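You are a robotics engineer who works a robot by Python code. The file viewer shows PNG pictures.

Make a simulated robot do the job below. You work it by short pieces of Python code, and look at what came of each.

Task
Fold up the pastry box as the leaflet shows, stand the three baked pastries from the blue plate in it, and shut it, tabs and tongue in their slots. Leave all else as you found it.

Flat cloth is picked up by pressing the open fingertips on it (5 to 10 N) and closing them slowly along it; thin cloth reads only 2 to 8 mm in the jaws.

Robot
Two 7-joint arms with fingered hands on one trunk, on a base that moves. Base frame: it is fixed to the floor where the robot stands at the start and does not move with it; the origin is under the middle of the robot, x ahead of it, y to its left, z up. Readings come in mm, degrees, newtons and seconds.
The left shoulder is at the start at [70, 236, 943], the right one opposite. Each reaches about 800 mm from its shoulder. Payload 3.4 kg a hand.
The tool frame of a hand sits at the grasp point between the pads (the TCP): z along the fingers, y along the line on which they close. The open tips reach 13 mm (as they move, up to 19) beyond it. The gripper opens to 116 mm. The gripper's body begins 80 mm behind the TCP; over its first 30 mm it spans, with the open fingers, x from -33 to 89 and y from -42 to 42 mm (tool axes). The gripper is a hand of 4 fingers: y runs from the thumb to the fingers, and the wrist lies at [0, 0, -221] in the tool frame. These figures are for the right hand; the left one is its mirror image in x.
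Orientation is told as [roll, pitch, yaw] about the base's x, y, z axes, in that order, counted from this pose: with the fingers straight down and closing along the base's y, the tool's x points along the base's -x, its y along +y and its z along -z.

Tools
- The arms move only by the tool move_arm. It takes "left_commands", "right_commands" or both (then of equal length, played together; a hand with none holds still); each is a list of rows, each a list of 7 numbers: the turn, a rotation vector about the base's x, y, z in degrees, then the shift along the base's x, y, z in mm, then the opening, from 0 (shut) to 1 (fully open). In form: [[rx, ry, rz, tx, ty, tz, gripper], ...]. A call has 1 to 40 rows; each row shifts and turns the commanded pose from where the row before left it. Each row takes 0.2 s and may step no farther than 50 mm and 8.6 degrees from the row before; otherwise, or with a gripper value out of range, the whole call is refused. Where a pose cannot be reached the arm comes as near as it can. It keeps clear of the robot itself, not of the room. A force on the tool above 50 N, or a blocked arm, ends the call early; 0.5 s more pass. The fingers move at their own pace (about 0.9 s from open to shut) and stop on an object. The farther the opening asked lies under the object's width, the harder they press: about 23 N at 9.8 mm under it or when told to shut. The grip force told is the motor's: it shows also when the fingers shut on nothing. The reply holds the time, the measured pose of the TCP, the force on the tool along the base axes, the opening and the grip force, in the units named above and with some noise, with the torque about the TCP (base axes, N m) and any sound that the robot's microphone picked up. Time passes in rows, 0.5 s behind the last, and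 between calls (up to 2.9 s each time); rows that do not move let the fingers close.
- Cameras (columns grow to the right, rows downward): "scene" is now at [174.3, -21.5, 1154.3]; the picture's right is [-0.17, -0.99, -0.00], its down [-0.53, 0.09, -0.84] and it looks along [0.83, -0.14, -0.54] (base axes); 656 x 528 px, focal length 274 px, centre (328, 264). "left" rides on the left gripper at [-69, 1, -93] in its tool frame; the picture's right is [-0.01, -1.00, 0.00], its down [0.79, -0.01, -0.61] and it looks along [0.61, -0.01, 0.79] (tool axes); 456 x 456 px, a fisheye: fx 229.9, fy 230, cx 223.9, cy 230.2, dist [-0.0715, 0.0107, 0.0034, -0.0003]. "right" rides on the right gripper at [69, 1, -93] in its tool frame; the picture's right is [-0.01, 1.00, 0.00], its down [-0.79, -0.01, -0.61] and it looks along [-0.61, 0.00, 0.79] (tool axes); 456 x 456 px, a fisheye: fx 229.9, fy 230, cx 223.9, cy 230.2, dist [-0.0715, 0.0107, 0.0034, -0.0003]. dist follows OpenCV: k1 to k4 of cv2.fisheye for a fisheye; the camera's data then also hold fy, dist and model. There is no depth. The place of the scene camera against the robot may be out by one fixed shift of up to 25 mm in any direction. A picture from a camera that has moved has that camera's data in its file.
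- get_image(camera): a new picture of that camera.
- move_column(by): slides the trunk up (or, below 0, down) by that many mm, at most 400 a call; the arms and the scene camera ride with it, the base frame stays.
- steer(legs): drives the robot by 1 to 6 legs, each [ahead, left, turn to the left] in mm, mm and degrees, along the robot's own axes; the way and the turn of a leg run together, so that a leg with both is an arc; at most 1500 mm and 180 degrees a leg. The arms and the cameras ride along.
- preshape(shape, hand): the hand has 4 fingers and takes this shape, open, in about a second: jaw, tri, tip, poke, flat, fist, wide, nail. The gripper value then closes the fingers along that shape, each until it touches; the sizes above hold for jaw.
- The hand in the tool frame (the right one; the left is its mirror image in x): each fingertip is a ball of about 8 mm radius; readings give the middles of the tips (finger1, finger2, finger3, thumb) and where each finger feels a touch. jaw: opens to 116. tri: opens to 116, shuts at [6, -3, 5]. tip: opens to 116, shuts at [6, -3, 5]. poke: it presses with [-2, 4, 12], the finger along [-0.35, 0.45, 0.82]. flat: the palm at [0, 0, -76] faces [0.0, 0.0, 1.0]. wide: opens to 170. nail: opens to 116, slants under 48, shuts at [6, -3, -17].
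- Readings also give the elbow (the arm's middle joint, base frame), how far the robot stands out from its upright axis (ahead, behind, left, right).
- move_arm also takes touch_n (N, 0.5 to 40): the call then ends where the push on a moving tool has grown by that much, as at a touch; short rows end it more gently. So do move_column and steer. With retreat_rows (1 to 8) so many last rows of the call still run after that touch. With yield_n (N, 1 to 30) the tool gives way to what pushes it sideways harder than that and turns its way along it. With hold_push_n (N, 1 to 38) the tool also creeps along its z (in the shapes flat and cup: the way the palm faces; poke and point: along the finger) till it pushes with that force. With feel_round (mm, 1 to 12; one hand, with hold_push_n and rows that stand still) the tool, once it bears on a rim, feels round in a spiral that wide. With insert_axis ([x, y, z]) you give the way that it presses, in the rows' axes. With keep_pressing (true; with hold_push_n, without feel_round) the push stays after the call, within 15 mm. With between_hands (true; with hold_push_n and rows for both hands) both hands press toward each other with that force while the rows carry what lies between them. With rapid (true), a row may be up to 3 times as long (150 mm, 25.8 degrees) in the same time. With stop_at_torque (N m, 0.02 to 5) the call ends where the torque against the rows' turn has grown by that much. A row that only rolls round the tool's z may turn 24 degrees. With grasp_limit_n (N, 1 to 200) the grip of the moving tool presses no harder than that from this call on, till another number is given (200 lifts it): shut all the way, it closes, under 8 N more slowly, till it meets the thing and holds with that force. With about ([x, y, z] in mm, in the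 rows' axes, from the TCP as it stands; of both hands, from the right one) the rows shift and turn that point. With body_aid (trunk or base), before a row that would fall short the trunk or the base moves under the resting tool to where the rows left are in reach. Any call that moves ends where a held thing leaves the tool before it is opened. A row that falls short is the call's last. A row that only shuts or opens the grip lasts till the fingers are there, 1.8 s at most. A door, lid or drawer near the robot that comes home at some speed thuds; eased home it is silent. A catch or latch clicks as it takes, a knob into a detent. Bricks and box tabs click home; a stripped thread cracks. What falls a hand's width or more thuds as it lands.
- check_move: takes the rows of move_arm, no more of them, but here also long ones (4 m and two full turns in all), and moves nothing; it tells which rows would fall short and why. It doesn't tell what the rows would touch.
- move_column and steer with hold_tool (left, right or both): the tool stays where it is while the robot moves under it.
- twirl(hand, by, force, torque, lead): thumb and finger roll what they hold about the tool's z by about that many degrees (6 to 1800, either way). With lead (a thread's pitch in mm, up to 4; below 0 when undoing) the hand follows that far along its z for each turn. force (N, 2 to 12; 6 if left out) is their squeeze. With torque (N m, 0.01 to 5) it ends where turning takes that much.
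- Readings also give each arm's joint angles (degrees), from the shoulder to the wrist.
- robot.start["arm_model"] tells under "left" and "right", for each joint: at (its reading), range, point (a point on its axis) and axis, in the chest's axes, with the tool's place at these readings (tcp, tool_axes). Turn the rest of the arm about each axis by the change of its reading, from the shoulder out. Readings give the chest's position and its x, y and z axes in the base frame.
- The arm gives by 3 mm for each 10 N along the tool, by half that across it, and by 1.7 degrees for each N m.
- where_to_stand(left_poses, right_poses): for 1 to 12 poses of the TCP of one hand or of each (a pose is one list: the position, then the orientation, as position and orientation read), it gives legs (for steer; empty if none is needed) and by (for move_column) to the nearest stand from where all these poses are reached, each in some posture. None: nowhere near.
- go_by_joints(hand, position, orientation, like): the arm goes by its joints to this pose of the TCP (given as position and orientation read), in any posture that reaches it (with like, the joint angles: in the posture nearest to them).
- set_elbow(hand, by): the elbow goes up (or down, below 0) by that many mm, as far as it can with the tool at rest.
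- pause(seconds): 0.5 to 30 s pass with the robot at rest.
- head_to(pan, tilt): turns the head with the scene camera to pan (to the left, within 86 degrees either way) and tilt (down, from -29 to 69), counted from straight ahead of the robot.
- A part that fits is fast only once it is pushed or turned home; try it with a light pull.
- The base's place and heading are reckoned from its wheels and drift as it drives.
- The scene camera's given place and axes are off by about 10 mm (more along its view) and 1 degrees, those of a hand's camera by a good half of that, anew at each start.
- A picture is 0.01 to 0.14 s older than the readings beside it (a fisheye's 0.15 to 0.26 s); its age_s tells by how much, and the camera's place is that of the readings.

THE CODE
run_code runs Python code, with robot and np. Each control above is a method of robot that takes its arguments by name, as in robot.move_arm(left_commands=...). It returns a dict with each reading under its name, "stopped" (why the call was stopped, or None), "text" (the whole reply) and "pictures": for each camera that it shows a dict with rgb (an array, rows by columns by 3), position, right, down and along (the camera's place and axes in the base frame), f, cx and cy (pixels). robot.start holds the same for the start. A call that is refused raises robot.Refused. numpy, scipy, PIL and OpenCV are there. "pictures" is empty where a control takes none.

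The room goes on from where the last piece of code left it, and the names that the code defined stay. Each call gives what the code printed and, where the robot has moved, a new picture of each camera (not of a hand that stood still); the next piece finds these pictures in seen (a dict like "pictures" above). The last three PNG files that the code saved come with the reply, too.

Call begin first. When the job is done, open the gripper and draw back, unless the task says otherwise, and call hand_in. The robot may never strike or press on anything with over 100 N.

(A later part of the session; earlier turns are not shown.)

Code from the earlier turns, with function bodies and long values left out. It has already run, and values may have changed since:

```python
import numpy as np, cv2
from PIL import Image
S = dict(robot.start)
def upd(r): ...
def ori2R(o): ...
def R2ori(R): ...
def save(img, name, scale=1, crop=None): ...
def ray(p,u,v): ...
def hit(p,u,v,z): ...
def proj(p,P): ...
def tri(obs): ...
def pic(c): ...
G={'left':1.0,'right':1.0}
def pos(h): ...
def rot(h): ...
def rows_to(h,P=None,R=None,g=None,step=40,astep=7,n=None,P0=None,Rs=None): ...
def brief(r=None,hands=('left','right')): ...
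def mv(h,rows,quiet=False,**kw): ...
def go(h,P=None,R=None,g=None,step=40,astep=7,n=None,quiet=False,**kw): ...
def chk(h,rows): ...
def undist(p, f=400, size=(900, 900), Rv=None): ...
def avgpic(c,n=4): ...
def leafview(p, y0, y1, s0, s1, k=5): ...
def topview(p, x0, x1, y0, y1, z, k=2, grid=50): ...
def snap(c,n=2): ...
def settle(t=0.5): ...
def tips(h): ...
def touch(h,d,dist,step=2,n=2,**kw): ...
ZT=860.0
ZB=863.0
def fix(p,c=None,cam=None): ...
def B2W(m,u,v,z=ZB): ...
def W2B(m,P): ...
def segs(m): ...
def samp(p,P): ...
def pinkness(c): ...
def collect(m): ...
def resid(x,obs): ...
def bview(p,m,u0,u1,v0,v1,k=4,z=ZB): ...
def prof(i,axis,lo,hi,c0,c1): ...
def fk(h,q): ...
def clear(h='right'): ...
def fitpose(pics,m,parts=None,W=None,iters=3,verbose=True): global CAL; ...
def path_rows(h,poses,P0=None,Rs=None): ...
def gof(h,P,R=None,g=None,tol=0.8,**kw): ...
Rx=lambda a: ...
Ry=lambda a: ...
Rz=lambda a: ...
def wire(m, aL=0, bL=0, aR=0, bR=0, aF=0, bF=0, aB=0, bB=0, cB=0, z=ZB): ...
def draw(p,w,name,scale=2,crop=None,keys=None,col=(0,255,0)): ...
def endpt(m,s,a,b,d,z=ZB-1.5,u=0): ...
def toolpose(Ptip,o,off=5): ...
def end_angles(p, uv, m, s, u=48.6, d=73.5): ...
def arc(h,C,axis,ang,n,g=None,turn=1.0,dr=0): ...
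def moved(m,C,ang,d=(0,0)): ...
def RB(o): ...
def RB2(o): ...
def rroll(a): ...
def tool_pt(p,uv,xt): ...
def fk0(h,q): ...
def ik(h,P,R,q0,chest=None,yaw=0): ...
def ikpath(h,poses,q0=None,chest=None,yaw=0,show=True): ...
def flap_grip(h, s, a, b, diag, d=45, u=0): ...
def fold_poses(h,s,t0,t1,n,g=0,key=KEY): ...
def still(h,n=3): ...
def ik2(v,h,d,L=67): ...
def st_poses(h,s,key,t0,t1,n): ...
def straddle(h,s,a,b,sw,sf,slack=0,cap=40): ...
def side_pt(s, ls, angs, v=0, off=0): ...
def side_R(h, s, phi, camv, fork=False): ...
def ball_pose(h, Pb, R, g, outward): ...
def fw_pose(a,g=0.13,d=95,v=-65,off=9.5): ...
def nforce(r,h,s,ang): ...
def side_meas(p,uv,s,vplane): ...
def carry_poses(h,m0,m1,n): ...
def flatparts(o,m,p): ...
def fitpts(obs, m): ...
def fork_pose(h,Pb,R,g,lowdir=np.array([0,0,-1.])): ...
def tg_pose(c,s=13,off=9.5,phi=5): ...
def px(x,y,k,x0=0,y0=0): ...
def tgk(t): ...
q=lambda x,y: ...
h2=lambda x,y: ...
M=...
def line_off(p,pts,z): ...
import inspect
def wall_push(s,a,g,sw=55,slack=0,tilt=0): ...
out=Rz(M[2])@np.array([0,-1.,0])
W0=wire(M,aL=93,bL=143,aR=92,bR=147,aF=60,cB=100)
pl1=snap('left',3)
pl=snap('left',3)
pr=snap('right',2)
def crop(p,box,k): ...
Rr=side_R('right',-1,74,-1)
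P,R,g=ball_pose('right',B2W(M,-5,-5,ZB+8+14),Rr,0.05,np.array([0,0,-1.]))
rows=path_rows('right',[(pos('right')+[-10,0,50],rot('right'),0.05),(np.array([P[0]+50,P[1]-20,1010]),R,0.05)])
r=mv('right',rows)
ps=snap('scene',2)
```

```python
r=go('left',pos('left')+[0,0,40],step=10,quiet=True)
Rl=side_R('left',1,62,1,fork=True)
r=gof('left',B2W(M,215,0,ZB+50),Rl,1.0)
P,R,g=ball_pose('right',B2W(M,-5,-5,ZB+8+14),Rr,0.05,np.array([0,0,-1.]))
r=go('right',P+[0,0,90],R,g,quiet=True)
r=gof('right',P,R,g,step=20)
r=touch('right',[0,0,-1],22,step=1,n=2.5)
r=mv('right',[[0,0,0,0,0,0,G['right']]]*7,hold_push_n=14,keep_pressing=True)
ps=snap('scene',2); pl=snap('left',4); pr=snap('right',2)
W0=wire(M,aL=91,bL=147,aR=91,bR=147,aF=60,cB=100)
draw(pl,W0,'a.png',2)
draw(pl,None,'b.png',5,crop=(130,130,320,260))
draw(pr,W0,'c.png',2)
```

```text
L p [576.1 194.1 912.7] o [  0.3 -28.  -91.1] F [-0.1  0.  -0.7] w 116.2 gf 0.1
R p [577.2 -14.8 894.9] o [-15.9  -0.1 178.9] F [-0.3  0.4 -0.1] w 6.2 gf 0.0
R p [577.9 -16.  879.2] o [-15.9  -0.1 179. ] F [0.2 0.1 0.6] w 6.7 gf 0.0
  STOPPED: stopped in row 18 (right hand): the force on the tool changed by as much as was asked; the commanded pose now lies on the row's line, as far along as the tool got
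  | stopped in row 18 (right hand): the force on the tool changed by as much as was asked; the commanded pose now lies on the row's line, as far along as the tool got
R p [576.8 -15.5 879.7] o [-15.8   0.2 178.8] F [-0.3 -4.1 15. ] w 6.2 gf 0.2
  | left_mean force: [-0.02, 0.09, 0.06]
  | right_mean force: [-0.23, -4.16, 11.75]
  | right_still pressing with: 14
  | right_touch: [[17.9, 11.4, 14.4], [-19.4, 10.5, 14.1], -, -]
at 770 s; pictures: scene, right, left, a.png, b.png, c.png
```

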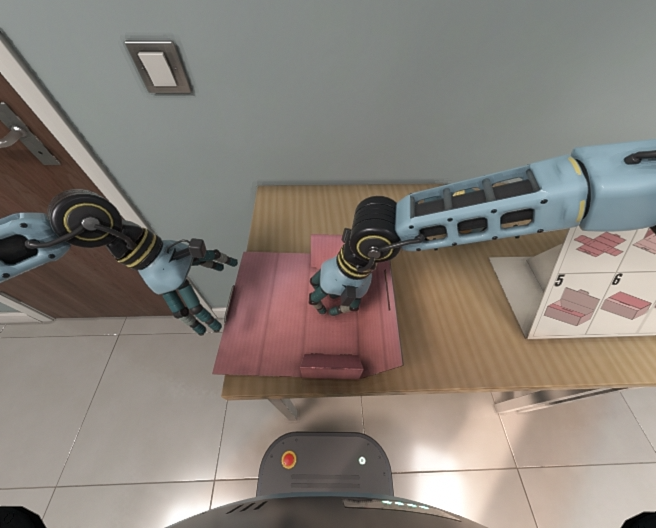

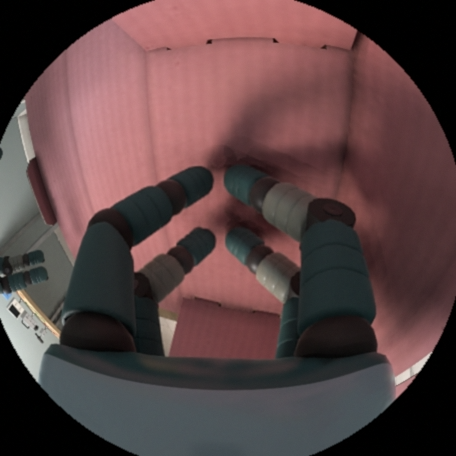

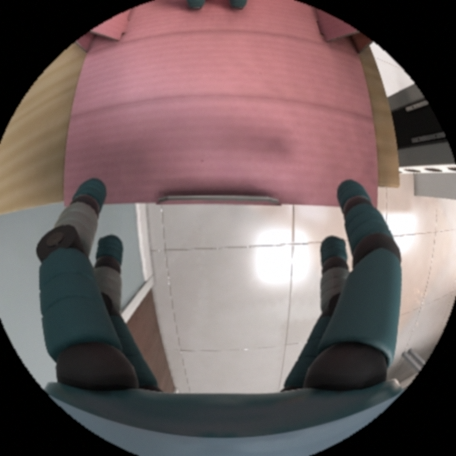

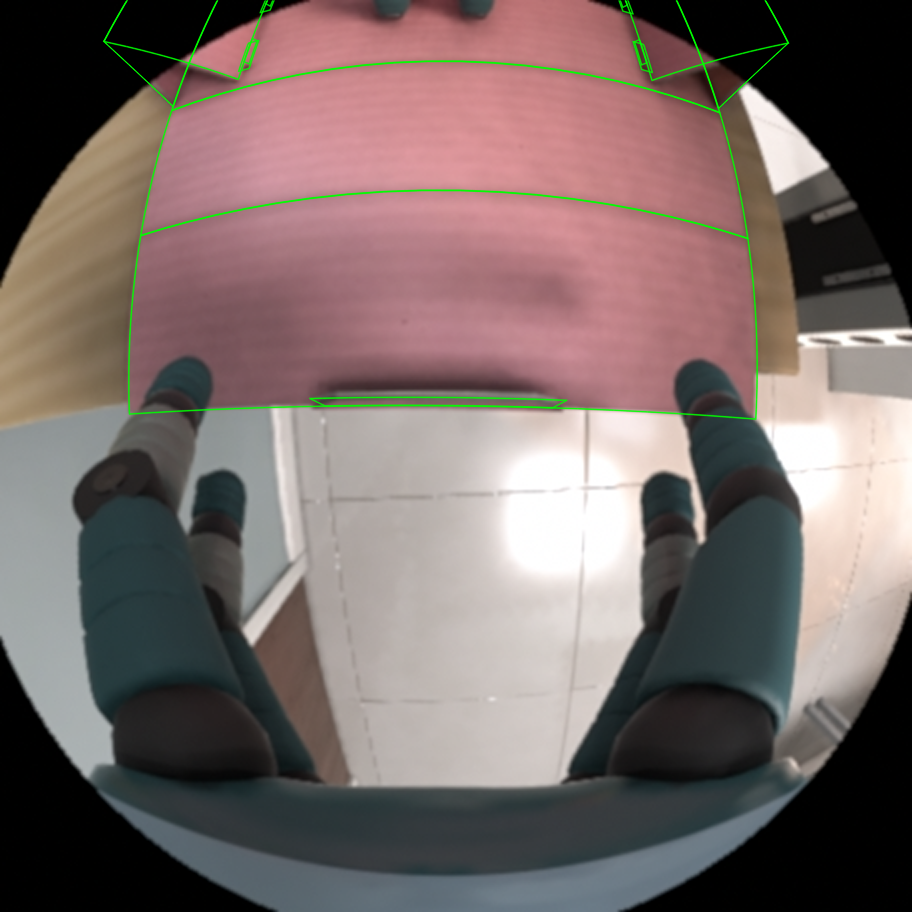

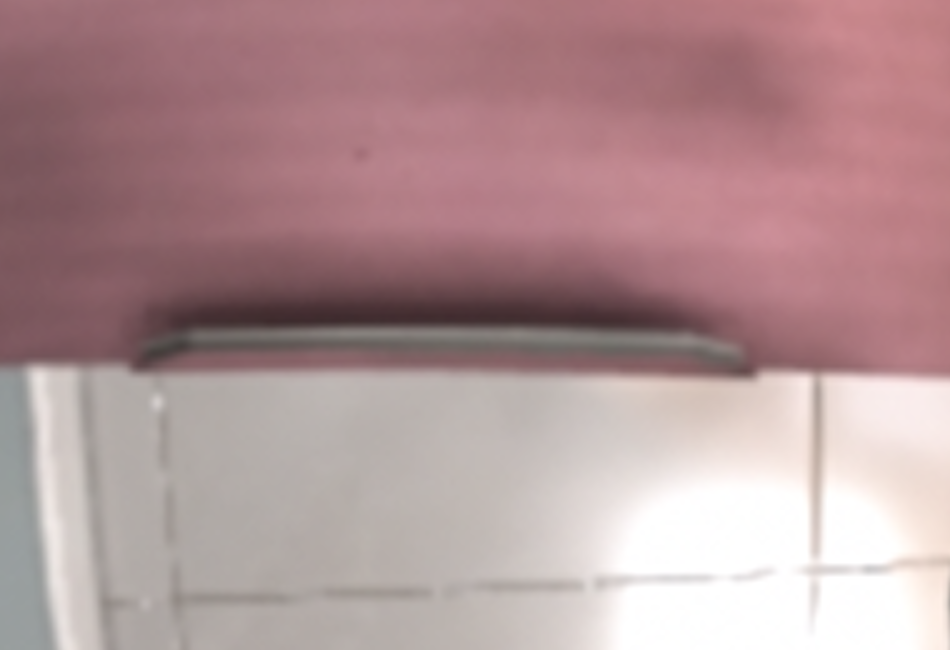

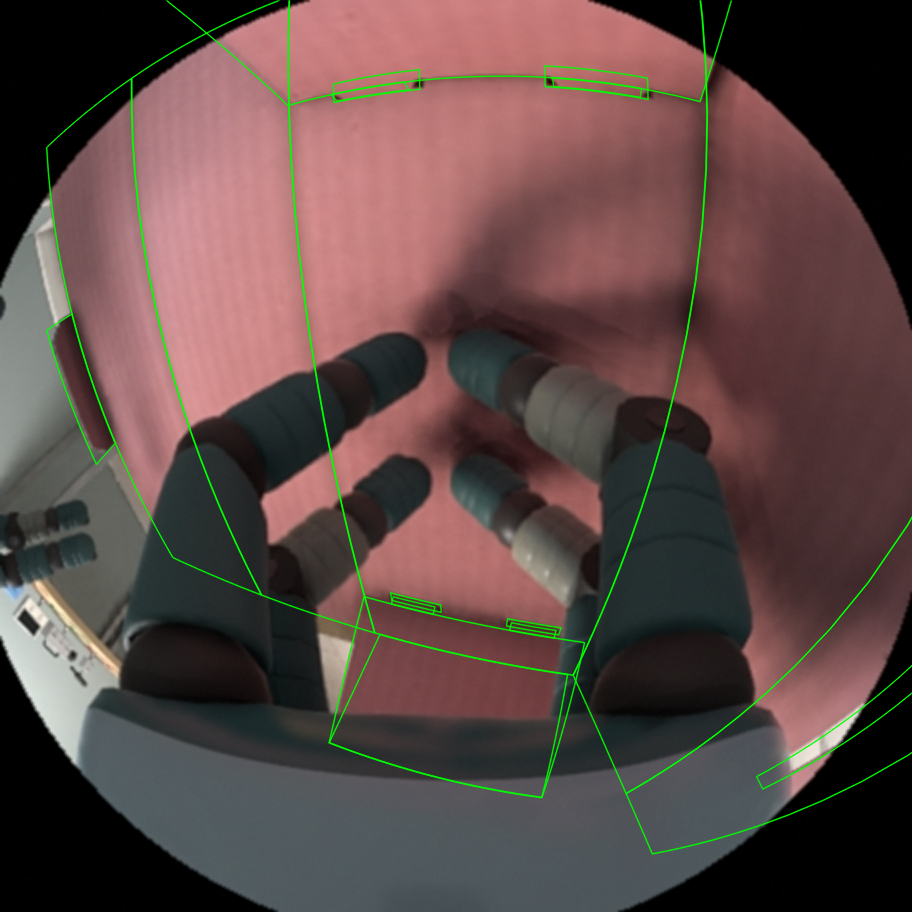

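```python
def tongue_meas(p,ytop,yedge,x=220):
    p=fix(p)
    A=hit(p,x,ytop,ZB-1.5+19.3); Bq=hit(p,x,yedge,ZB-1.5)
    ua=W2B(M,A)[0]; ub=W2B(M,Bq)[0]
    return ua,ub,90+np.degrees(np.arcsin((ub-ua)/19.5))
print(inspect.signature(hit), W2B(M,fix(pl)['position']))
im=pl['rgb'].astype(float)
print(np.round(im[192:208,210:230].mean(1)))
print(np.round(im[198:210,120:140].mean(1)))
print(np.round(im[198:210,300:320].mean(1)))
try: print(tongue_meas(pl,197.1,203.2))
except Exception as e: print(e)
Rv=side_R('left',1,88,1,fork=True)
def tg_in(c,slack=0,s=13.5):
    Pb=side_pt(1,[154,s],[0,c],0,-9.5-slack); Pb[2]=ZB+12.5
    return fork_pose('left',Pb,Rv,0.2,lowdir=Rz(M[2])@np.array([1.,0,0]))
P,R,g=tg_in(100,6); print(P)
chk('left',path_rows('left',[(P+[0,0,45],R,g),(P,R,g)]))
```

```text
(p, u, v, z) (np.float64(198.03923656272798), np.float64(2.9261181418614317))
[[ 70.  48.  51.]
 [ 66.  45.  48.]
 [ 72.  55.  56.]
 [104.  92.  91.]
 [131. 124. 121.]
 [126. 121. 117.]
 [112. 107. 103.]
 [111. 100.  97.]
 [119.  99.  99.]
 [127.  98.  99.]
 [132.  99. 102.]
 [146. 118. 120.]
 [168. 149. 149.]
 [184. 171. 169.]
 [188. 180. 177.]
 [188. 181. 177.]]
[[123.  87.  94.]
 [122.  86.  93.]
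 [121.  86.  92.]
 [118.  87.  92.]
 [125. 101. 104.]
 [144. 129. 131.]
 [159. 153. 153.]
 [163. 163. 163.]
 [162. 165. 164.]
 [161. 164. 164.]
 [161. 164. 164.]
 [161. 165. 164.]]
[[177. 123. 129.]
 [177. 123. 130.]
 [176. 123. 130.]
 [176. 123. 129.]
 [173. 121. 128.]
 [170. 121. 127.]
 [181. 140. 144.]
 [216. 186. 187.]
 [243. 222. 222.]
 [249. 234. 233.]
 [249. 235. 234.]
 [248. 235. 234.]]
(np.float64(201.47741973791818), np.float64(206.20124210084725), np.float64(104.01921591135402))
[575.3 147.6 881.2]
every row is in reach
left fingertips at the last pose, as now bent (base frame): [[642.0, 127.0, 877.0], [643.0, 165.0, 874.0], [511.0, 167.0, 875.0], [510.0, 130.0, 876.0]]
at 770 s; pictures: scene
```

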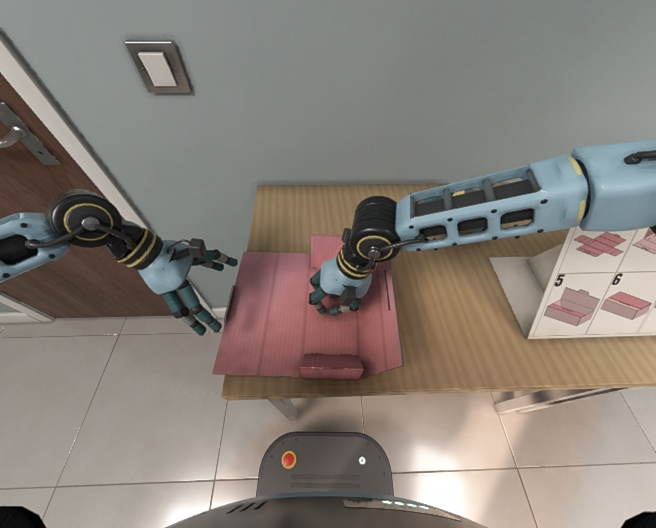

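```python
P,R,g=tg_in(103,5)
r=go('left',P+[0,0,45],R,g,quiet=True); settle(0.8)
r=gof('left',P+[0,0,2],R,g,step=12)
print(tips('left'), [np.round(W2B(M,t),1) for t in tips('left')])
U=Rz(M[2])@np.array([1.,0,0])
pl0=snap('left',3)
for i in range(7):
    r=mv('left',[[0,0,0,*(U*2),g]]+still('left',3),quiet=True)
    t=tips('left'); print(i,np.round(W2B(M,t[1]),1),np.round(t[1][2],1),r['left_mean force'],r['right_mean force'],r.get('left_touch'),r.get('heard'))
    if abs(r['left_mean force'][1])>5.5: break
pl=snap('left',3)
draw(pl0,None,'a.png',4,crop=(130,100,320,260))
draw(pl,None,'b.png',4,crop=(130,100,320,260))
```

```text
L p [576.  148.4 884.8] o [ -0.2  -2.2 -91.1] F [ 0.1 -0.1 -1.1] w 23.5 gf 0.1
  | right_still pressing with: 14
  | right_touch: [[18.2, 12.6, 13.6], [-19.3, 12.4, 13.9], -, -]
[[595.6 128.6 880.6]
 [596.3 167.6 879.3]
 [557.6 167.2 880.4]
 [555.8 131.  880.5]] [array([150.5, -20.7]), array([189.5, -20.6]), array([188.3,  18. ]), array([152.1,  19.1])]
0 [191.4 -20.7] 878.4 [0.15, 0.09, 0.06] [-0.14, -1.07, 13.72] None None
1 [193.9 -20.8] 877.3 [0.24, -0.26, -0.13] [-0.39, -1.55, 14.95] None None
2 [194.7 -21.1] 879.9 [-0.08, 0.11, -0.34] [-0.24, -2.17, 15.13] None None
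3 [197.4 -21.5] 880.1 [0.06, -0.47, -0.46] [0.12, -1.54, 14.81] None None
4 [199.4 -20.8] 879.3 [-0.04, -0.51, -0.1] [-0.07, -1.49, 14.6] [None, [25.7, 19.8, 4.4], None, None] None
5 [199.7 -19.6] 880.7 [-0.14, -0.88, -0.16] [0.08, -1.53, 14.73] [None, [26.2, 19.9, 5.4], [25.8, -19.4, 5.4], None] None
6 [203.4 -21.4] 879.5 [0.62, -1.12, 0.18] [-0.19, -1.49, 14.77] [None, [25.2, 20.1, 7.0], [26.3, -20.8, 6.9], None] None
at 783 s; pictures: scene, left, a.png, b.png
```

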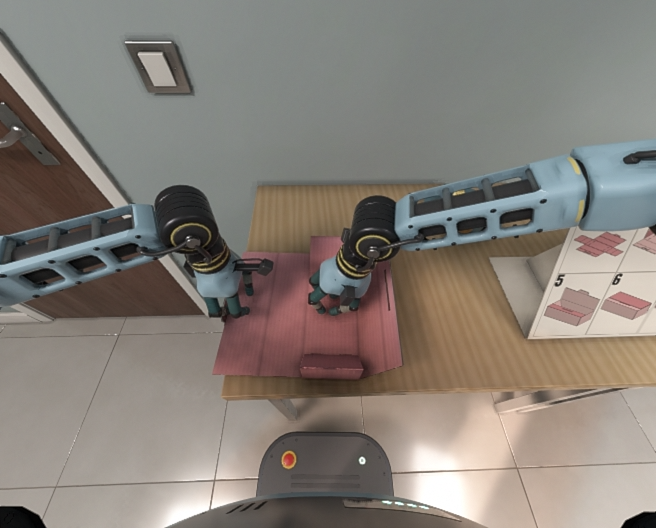

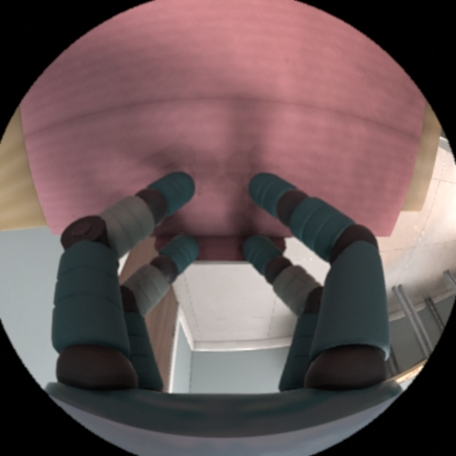

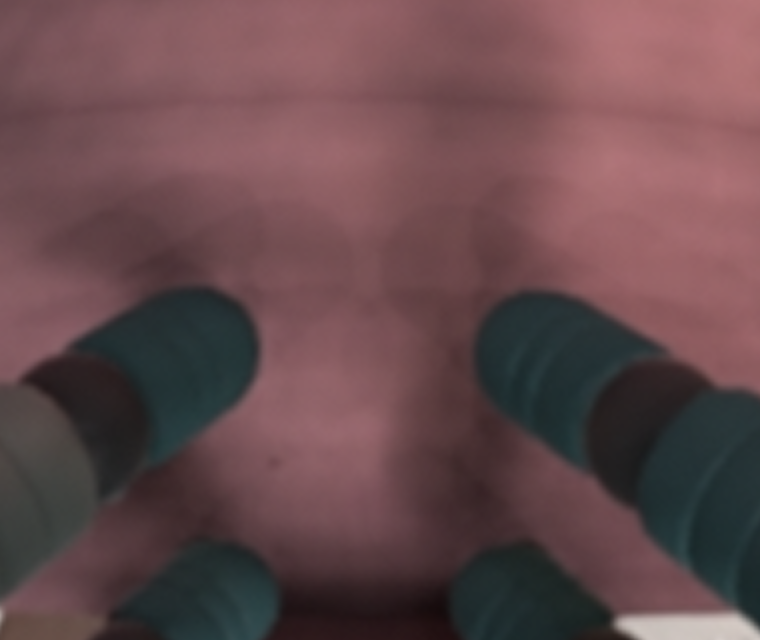

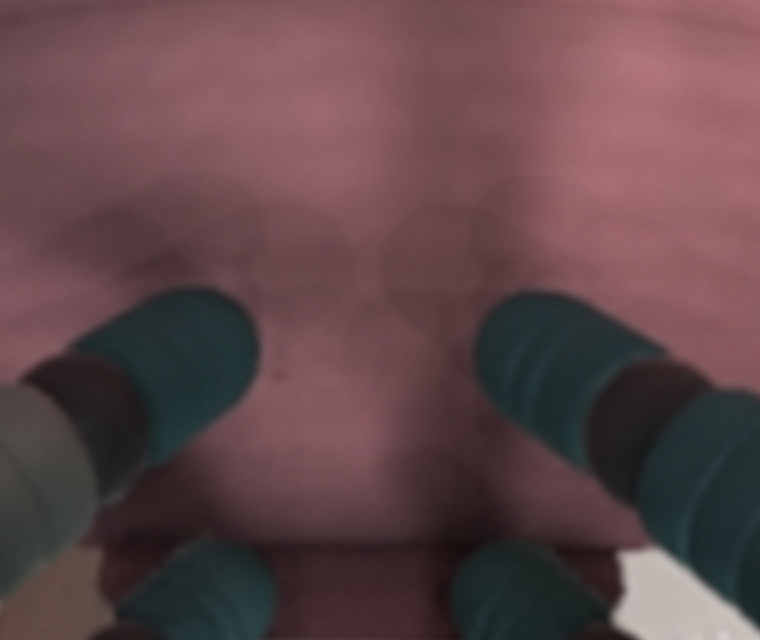

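```python
r=settle(1.5); print(r['left_mean force'])
r=mv('left',[[0,0,0,*(-U*8),g]]*2+[[0,0,0,0,0,15,g]]*3,quiet=True)
r=gof('left',B2W(M,215,0,ZB+50),Rl,1.0)
pl=snap('left',4)
im=pl['rgb'].astype(float)
print(np.round(im[194:210,210:230].mean(1)))
print(np.round(im[198:210,120:140].mean(1)))
print(np.round(im[198:210,300:320].mean(1)))
print(W2B(M,fix(pl)['position']))
draw(pl,None,'b.png',5,crop=(130,130,320,260))
```

```text
[0.35, -1.17, 0.15]
L p [576.4 192.7 913.9] o [  0.  -28.2 -91.4] F [-0.4  0.4  0.1] w 115.2 gf 0.1
  | right_still pressing with: 14
  | right_touch: [[17.6, 12.1, 13.3], [-18.9, 12.6, 14.1], -, -]
[[103.  72.  77.]
 [ 98.  68.  72.]
 [ 90.  63.  67.]
 [ 80.  55.  59.]
 [ 71.  49.  53.]
 [ 67.  46.  50.]
 [ 64.  44.  48.]
 [ 64.  43.  47.]
 [ 67.  44.  48.]
 [ 72.  50.  53.]
 [ 96.  78.  79.]
 [126. 114. 113.]
 [127. 122. 119.]
 [108. 105. 101.]
 [105. 102.  98.]
 [131. 127. 122.]]
[[120.  85.  91.]
 [121.  85.  92.]
 [121.  86.  92.]
 [121.  86.  92.]
 [120.  85.  91.]
 [117.  86.  91.]
 [122.  98. 101.]
 [142. 127. 129.]
 [160. 155. 155.]
 [163. 163. 163.]
 [161. 163. 162.]
 [159. 162. 162.]]
[[176. 122. 129.]
 [176. 123. 130.]
 [177. 124. 130.]
 [177. 124. 130.]
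 [175. 123. 129.]
 [173. 122. 129.]
 [177. 133. 138.]
 [200. 165. 168.]
 [225. 200. 201.]
 [240. 223. 222.]
 [242. 228. 227.]
 [241. 228. 227.]]
(np.float64(195.9253381832482), np.float64(2.5048261376443173))
at 789 s; pictures: scene, left, b.png
```

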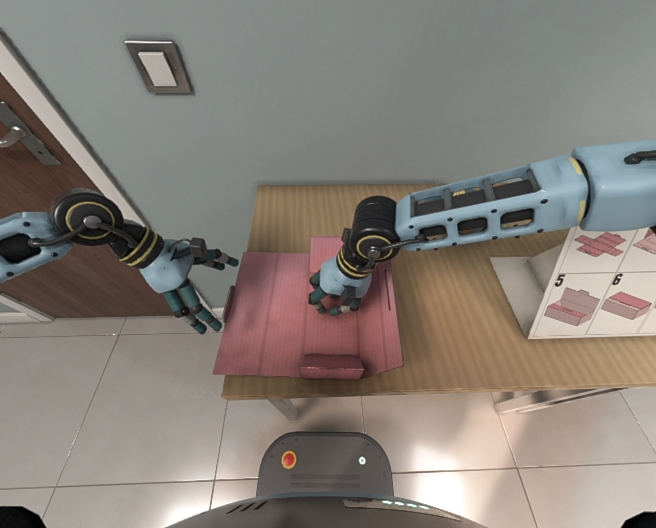

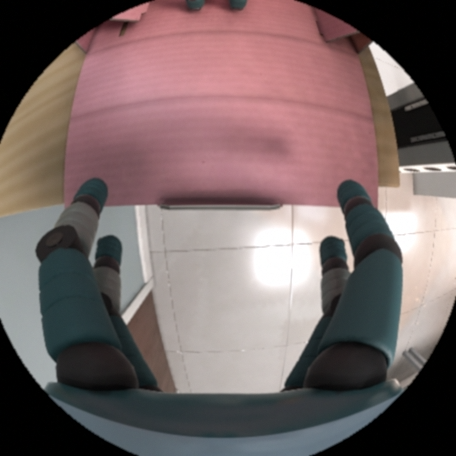

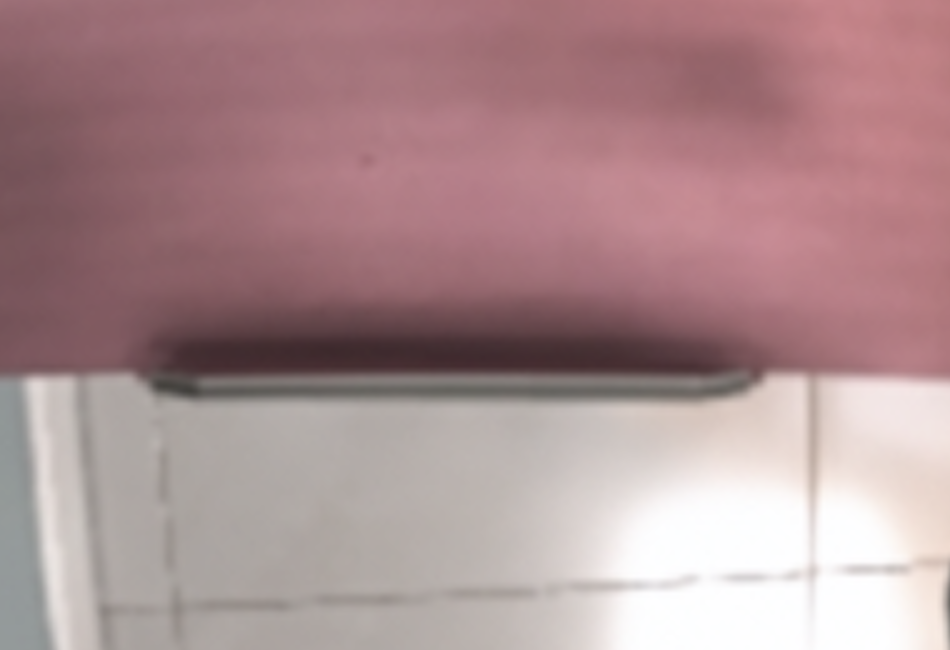

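```python
print(tongue_meas(pl,206.6,204.7))
draw(pl,None,'a.png',6,crop=(330,140,440,240))
draw(pl,None,'b.png',6,crop=(0,160,110,250))
def bw_pose(a,s,v,phi,g=0.2,slack=0):
    Pb=side_pt(1,[s],[a],v,9.5+slack); R=side_R('left',1,phi,-1,fork=True)
    up=Rz(M[2])@np.array([-np.sin(np.radians(phi)),0,np.cos(np.radians(phi))])
    return fork_pose('left',Pb,R,g,lowdir=up)
p=fix(pl)
for uv in [(397,187),(385,187),(378,207),(64,207),(30,212),(5,216)]:
    print(uv,np.round(W2B(M,hit(p,*uv,ZT)),1))
print(S['left_joint angles'])
```

```text
(np.float64(204.40528974089185), np.float64(204.2535759039485), np.float64(89.55422306417617))
(397, 187) [181.3 163.7]
(385, 187) [183.2 146.1]
(378, 207) [201.5 137.3]
(64, 207) [ 202.3 -136.1]
(30, 212) [ 204.5 -191.2]
(5, 216) [ 206.6 -250.1]
[55.5, 74.7, -68.6, 117.5, -80.3, 65.9, -145.5]
at 789 s; pictures: a.png, b.png
```

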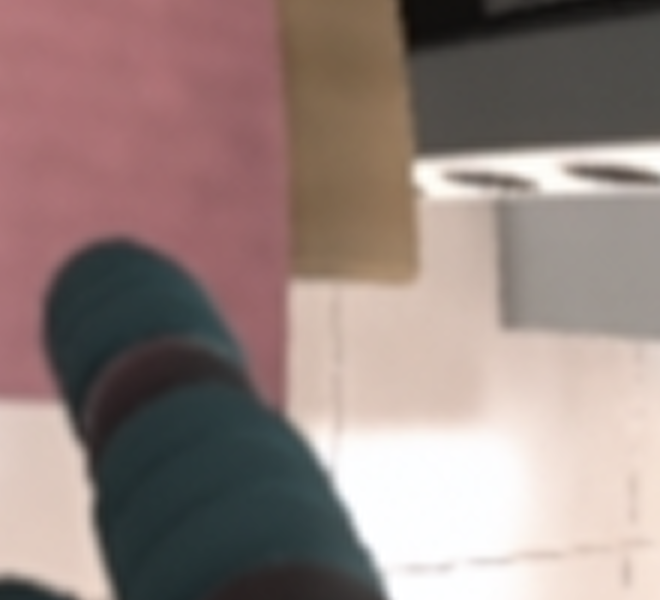

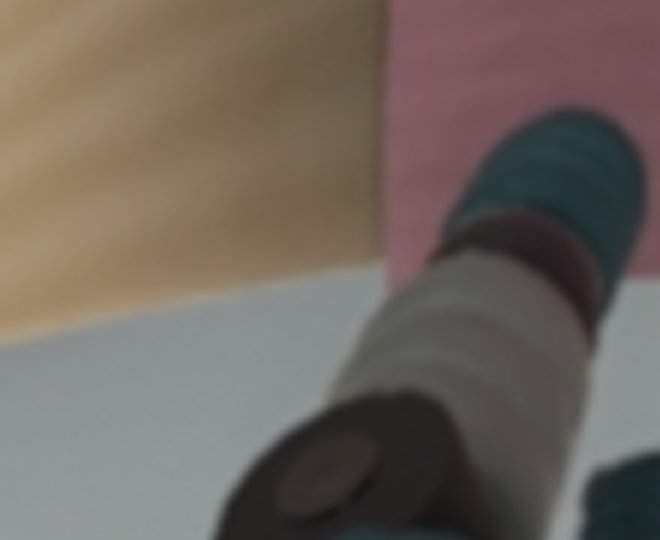

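```python
Pm=B2W(M,270,100,ZB+70)
Ra=side_R('left',1,35,1,fork=True); Rb=side_R('left',1,35,-1,fork=True)
for sg in (1,-1):
    Rm=Ra@Rz(90*sg)
    print(sg); 
    try: print(ikpath('left',[(Pm,Ra,0.12),(Pm,Rm,0.12),(Pm,Rb,0.12)]))
    except Exception as e: print(e)
    chk('left',path_rows('left',[(Pm,Ra,0.12),(Pm,Rm,0.12),(Pm,Rb,0.12)]))
```

```text
1
[ 129.  114. -145.  119.  -57.   74. -172.] err 27.6 elbow [ 186.  480. 1119.] wrist [ 481.  432. 1060.]
[ 159.  147. -147.  119.  -81.  107. -172.] err 300.8 elbow [190. 386. 982.] wrist [ 475.  448. 1070.]
[ 120.  136. -129.  144.  -83.   30. -161.] err 624.6 elbow [  96.  388. 1035.] wrist [ 399.  418. 1053.]
(np.float64(624.5777399409632), np.float64(0.0))
left hand would fall short: row 6, 7, 8, 9, 10, 11, 12, 13, 14, 15, 16, 17, 18, 19, 20, 21, 22, 23, 24, 25, 26, 27, 28 (row 6: joint 6, 7 at its end (1 is at the shoulder); short by 1.0 mm and 7.0 degrees; another posture of the arm reaches the last pose; with body_aid the robot looks for a place from which the rows are in reach)
left fingertips at the last pose, as now bent (base frame): [[412.0, 259.0, 914.0], [410.0, 238.0, 945.0], [543.0, 235.0, 944.0], [543.0, 256.0, 914.0]]
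-1
[ 129.  114. -145.  119.  -57.   74. -172.] err 27.6 elbow [ 186.  480. 1119.] wrist [ 481.  432. 1060.]
[  84.  102. -111.  119.  -41.   62. -101.] err 0.0 elbow [ 213.  497. 1189.] wrist [ 481.  432. 1060.]
[ 48. 102. -80. 119. -33.  58. -17.] err 0.0 elbow [ 229.  497. 1219.] wrist [ 481.  432. 1060.]
(np.float64(27.592119110788897), np.float64(0.0))
every row is in reach
left fingertips at the last pose, as now bent (base frame): [[412.0, 259.0, 914.0], [410.0, 238.0, 945.0], [543.0, 235.0, 945.0], [543.0, 256.0, 914.0]]
at 789 s; pictures: scene
```

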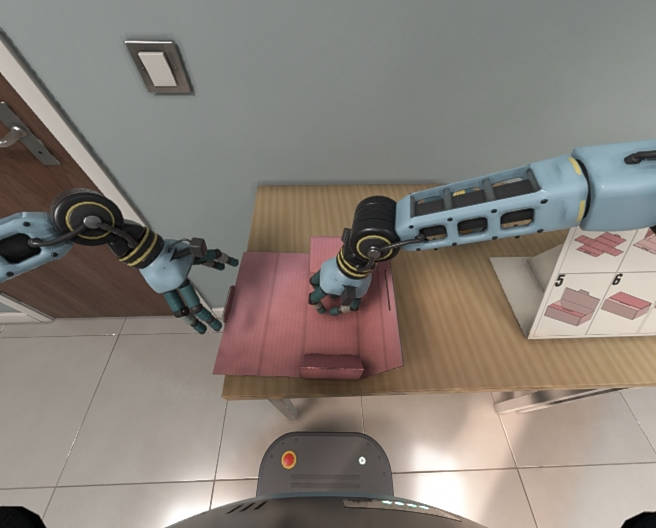

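```python
R50=side_R('left',1,52,1,fork=True)
r=mv('left',path_rows('left',[(B2W(M,260,50,ZB+80),R50@Rz(-30),0.12),(Pm,Ra@Rz(-90),0.12),(Pm,Rb,0.12)]))
P0_,R0_,g0=bw_pose(0,148.5,100,3,0.12,slack=5)
print(P0_)
rows=path_rows('left',[(P0_+U*45+[0,0,20],R0_,g0),(P0_+U*25,R0_,g0)])
chk('left',rows)
KB=np.array([(0,148.5,100,3),(10,148.5,100,13),(20,148.5,100,20),(32,140,80,22),(45,135,40,25),(60,135,0,30),(91,135,0,42)],float)
def bw_path(a0,a1,n,g=0.12):
    return [bw_pose(a,*[np.interp(a,KB[:,0],KB[:,k]) for k in (1,2,3)],g=g) for a in np.linspace(a0,a1,n+1)[1:]]
ikpath('left',[(P0_,R0_,g0)]+bw_path(0,91,6))
```

```text
L p [477.8 252.7 930.8] o [ 0.1 55.2 89.1] F [ 0.1 -0.2 -1.1] w 12.6 gf 0.1
  | right_still pressing with: 14
  | right_touch: [[17.7, 11.6, 13.6], [-19.0, 13.2, 13.7], -, -]
[476.1 186.6 828.3]
every row is in reach
left fingertips at the last pose, as now bent (base frame): [[461.0, 206.0, 811.0], [461.0, 204.0, 849.0], [491.0, 204.0, 849.0], [491.0, 206.0, 812.0]]
[ 26.  68. -81.  85.  -6.  72. -53.] err 0.0 elbow [ 307.  467. 1083.] wrist [481. 408. 840.]
[ 32.  84. -79. 107. -16.  56. -40.] err 0.0 elbow [ 281.  492. 1150.] wrist [480. 400. 938.]
[ 37.  87. -76. 115. -24.  51. -26.] err 0.0 elbow [ 278.  495. 1165.] wrist [497. 376. 991.]
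[ 44.  81. -72. 115. -34.  50.  -8.] err 0.0 elbow [ 301.  489. 1151.] wrist [ 541.  345. 1030.]
[ 52.  74. -71. 114. -46.  51.  10.] err 0.0 elbow [ 334.  478. 1140.] wrist [ 579.  310. 1072.]
[ 60.  70. -73. 119. -58.  50.  27.] err 0.0 elbow [ 354.  471. 1142.] wrist [ 578.  266. 1108.]
[ 66.  63. -76. 121. -70.  52.  43.] err 0.0 elbow [ 385.  455. 1143.] wrist [ 577.  218. 1134.]
at 794 s; pictures: scene, left
```

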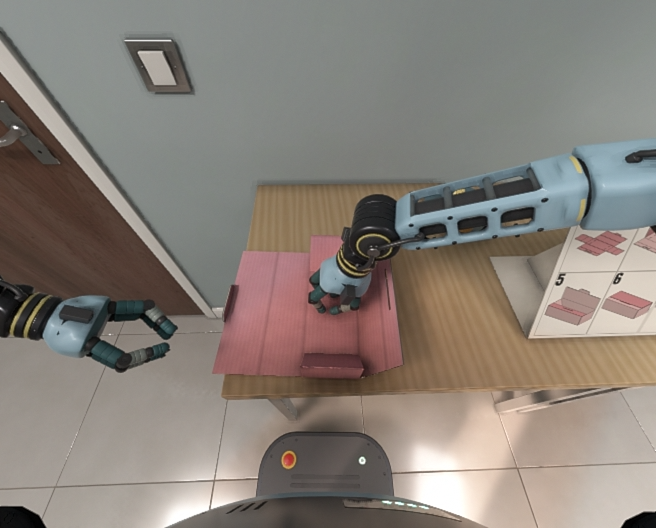

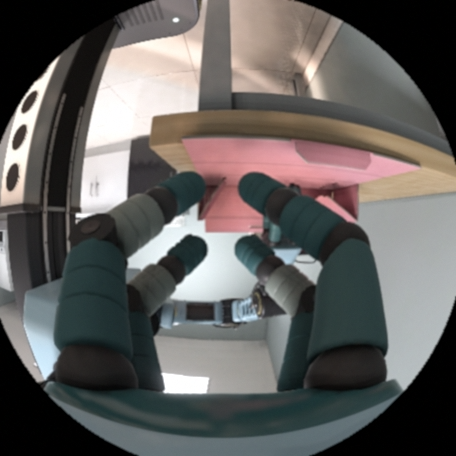

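```python
r=mv('left',rows,quiet=True); settle()
r=gof('left',P0_+U*14,R0_,g0)
r=go('left',P0_,R0_,g0,step=2,touch_n=2)
settle(); brief(None,['left'])
print([np.round([*W2B(M,t),t[2]],1) for t in tips('left')])
pl=snap('left',2); ps=snap('scene',2)
W0=wire(M,aL=91,bL=147,aR=91,bR=147,aF=60,cB=90)
draw(pl,W0,'a.png',2,keys=['B'])
draw(ps,None,'b.png',4,crop=(130,260,330,420))
```

```text
L p [477.3 201.6 829.3] o [-4.6 86.9 83.9] F [-0.3 -0.4 -0.4] w 12.6 gf 0.1
  | right_still pressing with: 14
  | right_touch: [[17.1, 12.7, 13.3], [-19.5, 11.8, 14.1], -, -]
L p [476.1 186.6 828.7] o [-3.9 87.1 85.1] F [ 0.3  0.1 -0.5] w 12.6 gf 0.0
  | right_still pressing with: 14
  | right_touch: [[19.2, 12.2, 13.6], [-17.8, 11.6, 14.5], -, -]
L p [476.  186.5 828.3] o [-4.  87.  85.2] F [0.8 0.1 0.5] w 12.6 gf 0.0
[array([201.4, 114.4, 809.1]), array([200.3, 115.9, 847.3]), array([199.8,  84.7, 847.8]), array([201.8,  84.6, 810. ])]
at 802 s; pictures: scene, left, a.png, b.png
```

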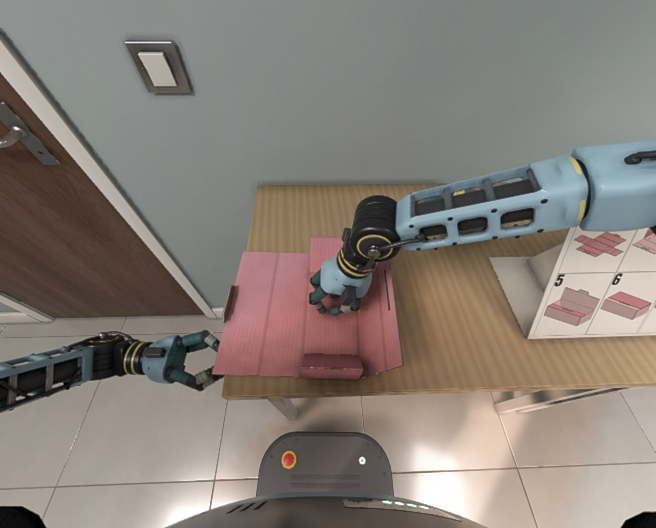

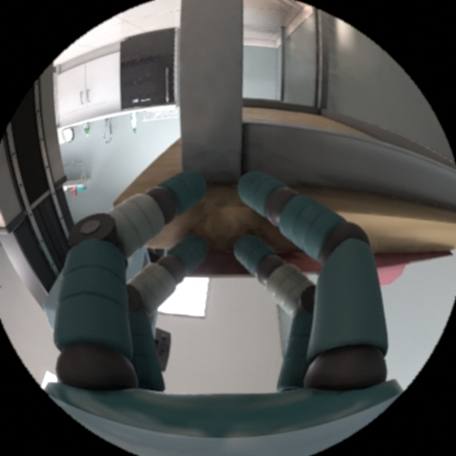

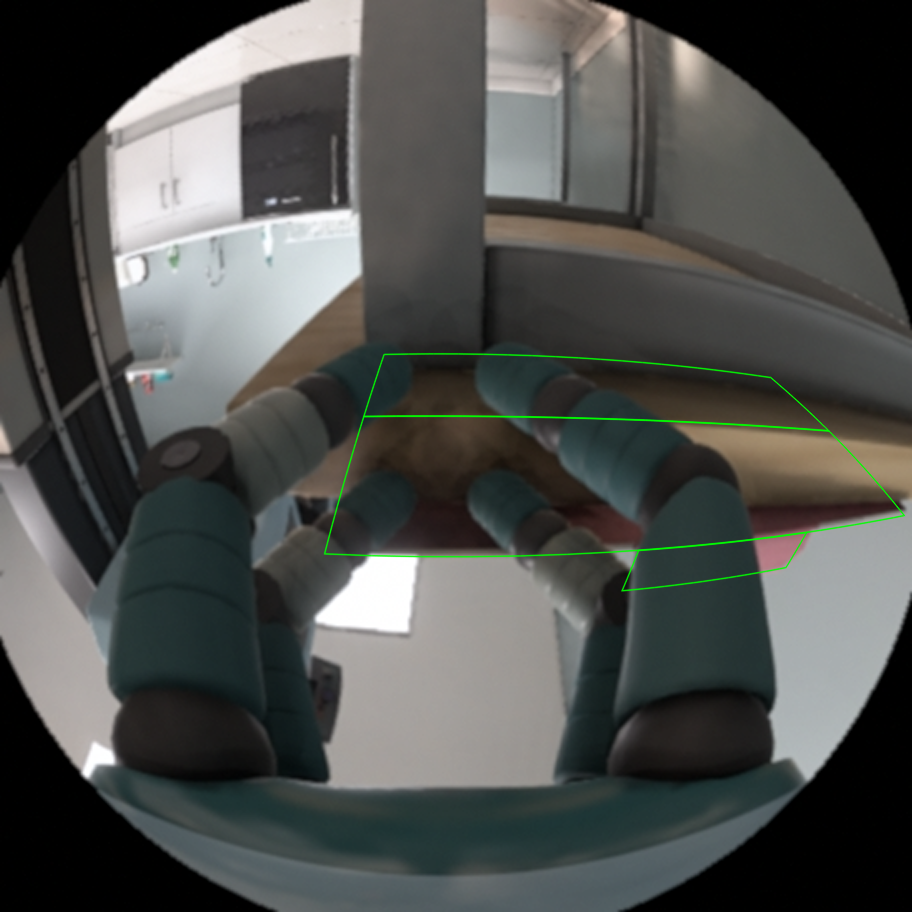

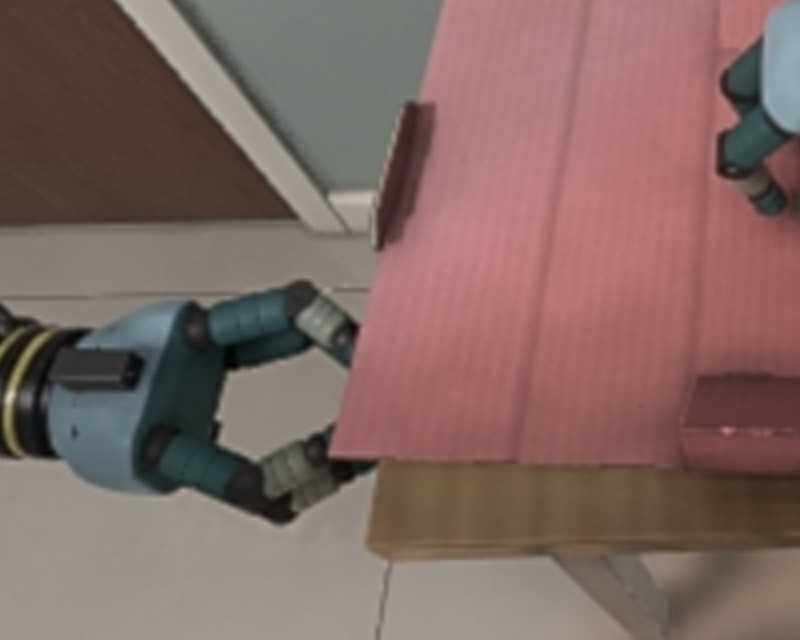

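```python
poses=[bw_pose(0,148.0,100,3,0.12)]+bw_path(0,26,13)
r=mv('left',path_rows('left',poses)+still('left',3),touch_n=8)
print(r.get('heard'))
pl=snap('left',2); ps=snap('scene',2)
W0=wire(M,aL=91,bL=147,aR=91,bR=147,aF=60,aB=22,bB=8,cB=90)
draw(pl,W0,'a.png',2,keys=['B'])
draw(ps,W0,'b.png',3,crop=(130,200,430,420))
```

```text
L p [485.4 177.5 900.4] o [ 0.6 69.  89.3] F [-1.5  1.  -1.6] w 12.7 gf 0.2
  | left_mean force: [-1.14, 1.31, -1.55]
  | left_touch: [-, [24.6, 14.8, 6.2], [25.8, -14.2, 6.0], -]
  | right_mean force: [0.68, -3.92, 14.02]
  | right_still pressing with: 14
  | right_touch: [[18.9, 12.0, 13.8], [-17.3, 12.3, 13.8], -, -]
None
at 805 s; pictures: scene, left, a.png, b.png
```

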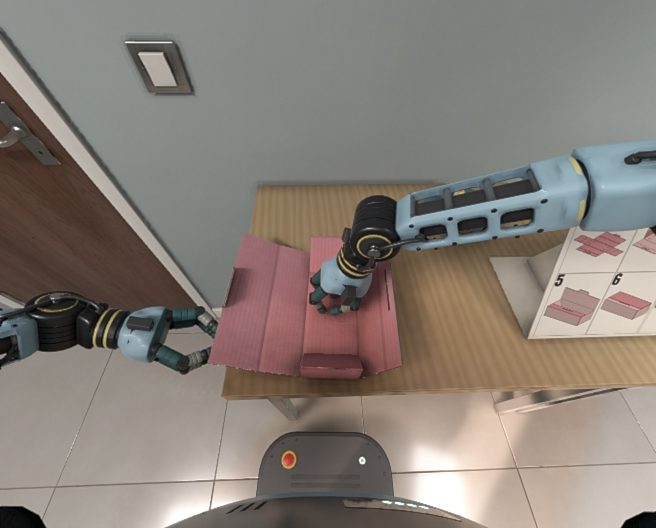

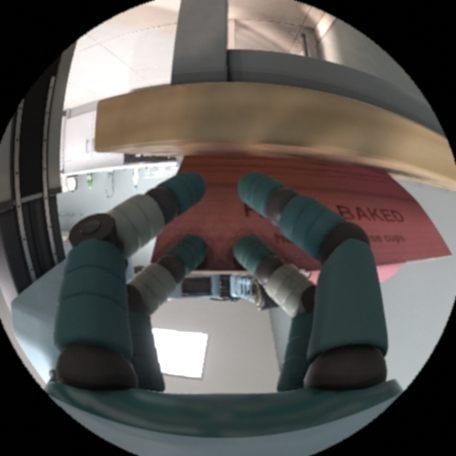

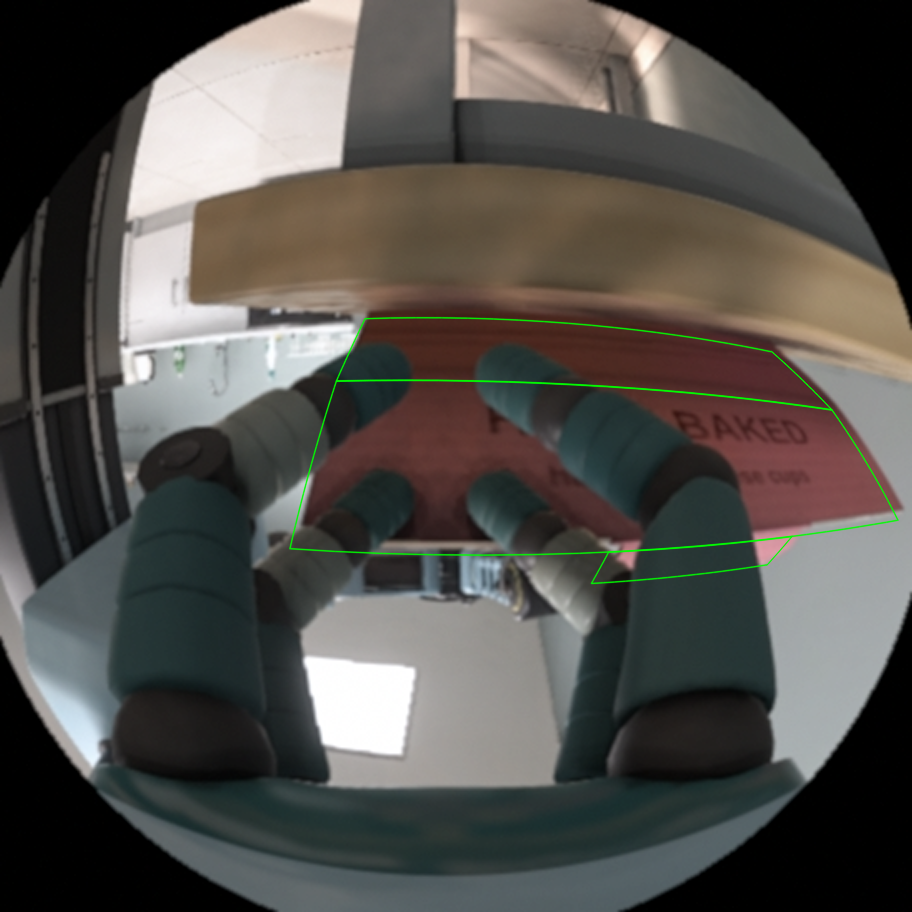

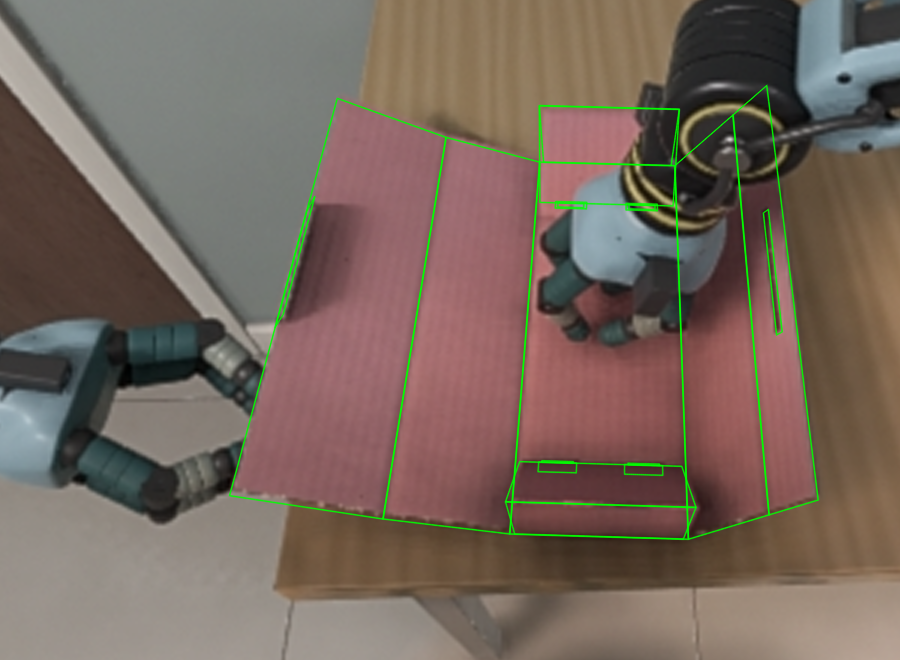

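```python
KB=np.array([(0,148.5,100,3),(10,148.5,100,13),(20,148.5,100,20),(26,144.2,90,21),(45,135,65,25),(60,132,45,30),(75,130,30,36),(100,130,30,45)],float)
poses=bw_path(26,76,20)
r=mv('left',path_rows('left',poses)+still('left',3),touch_n=8)
print(r.get('heard'))
pl=snap('left',3); ps=snap('scene',2); pr=snap('right',2)
W0=wire(M,aL=91,bL=147,aR=91,bR=147,aF=60,aB=72,bB=8,cB=90)
Image.fromarray(cv2.resize(pl['rgb'],None,fx=2,fy=2,interpolation=cv2.INTER_CUBIC)).save('a.png')
draw(ps,W0,'b.png',3,crop=(130,200,430,420))
draw(pr,W0,'c.png',2)
```

```text
L p [542.6  87.9 972.9] o [ 0.4 53.6 89.1] F [ 0.1  1.8 -0.9] w 13.3 gf 0.1
  | left_mean force: [-0.23, 1.49, -0.33]
  | left_touch: [-, [22.4, 16.0, 13.4], [23.6, -15.6, 14.7], -]
  | right_mean force: [-0.86, -3.39, 13.93]
  | right_still pressing with: 14
  | right_touch: [[18.5, 11.7, 13.1], [-19.8, 12.1, 14.3], -, -]
None
at 812 s; pictures: scene, left, a.png, b.png, c.png
```

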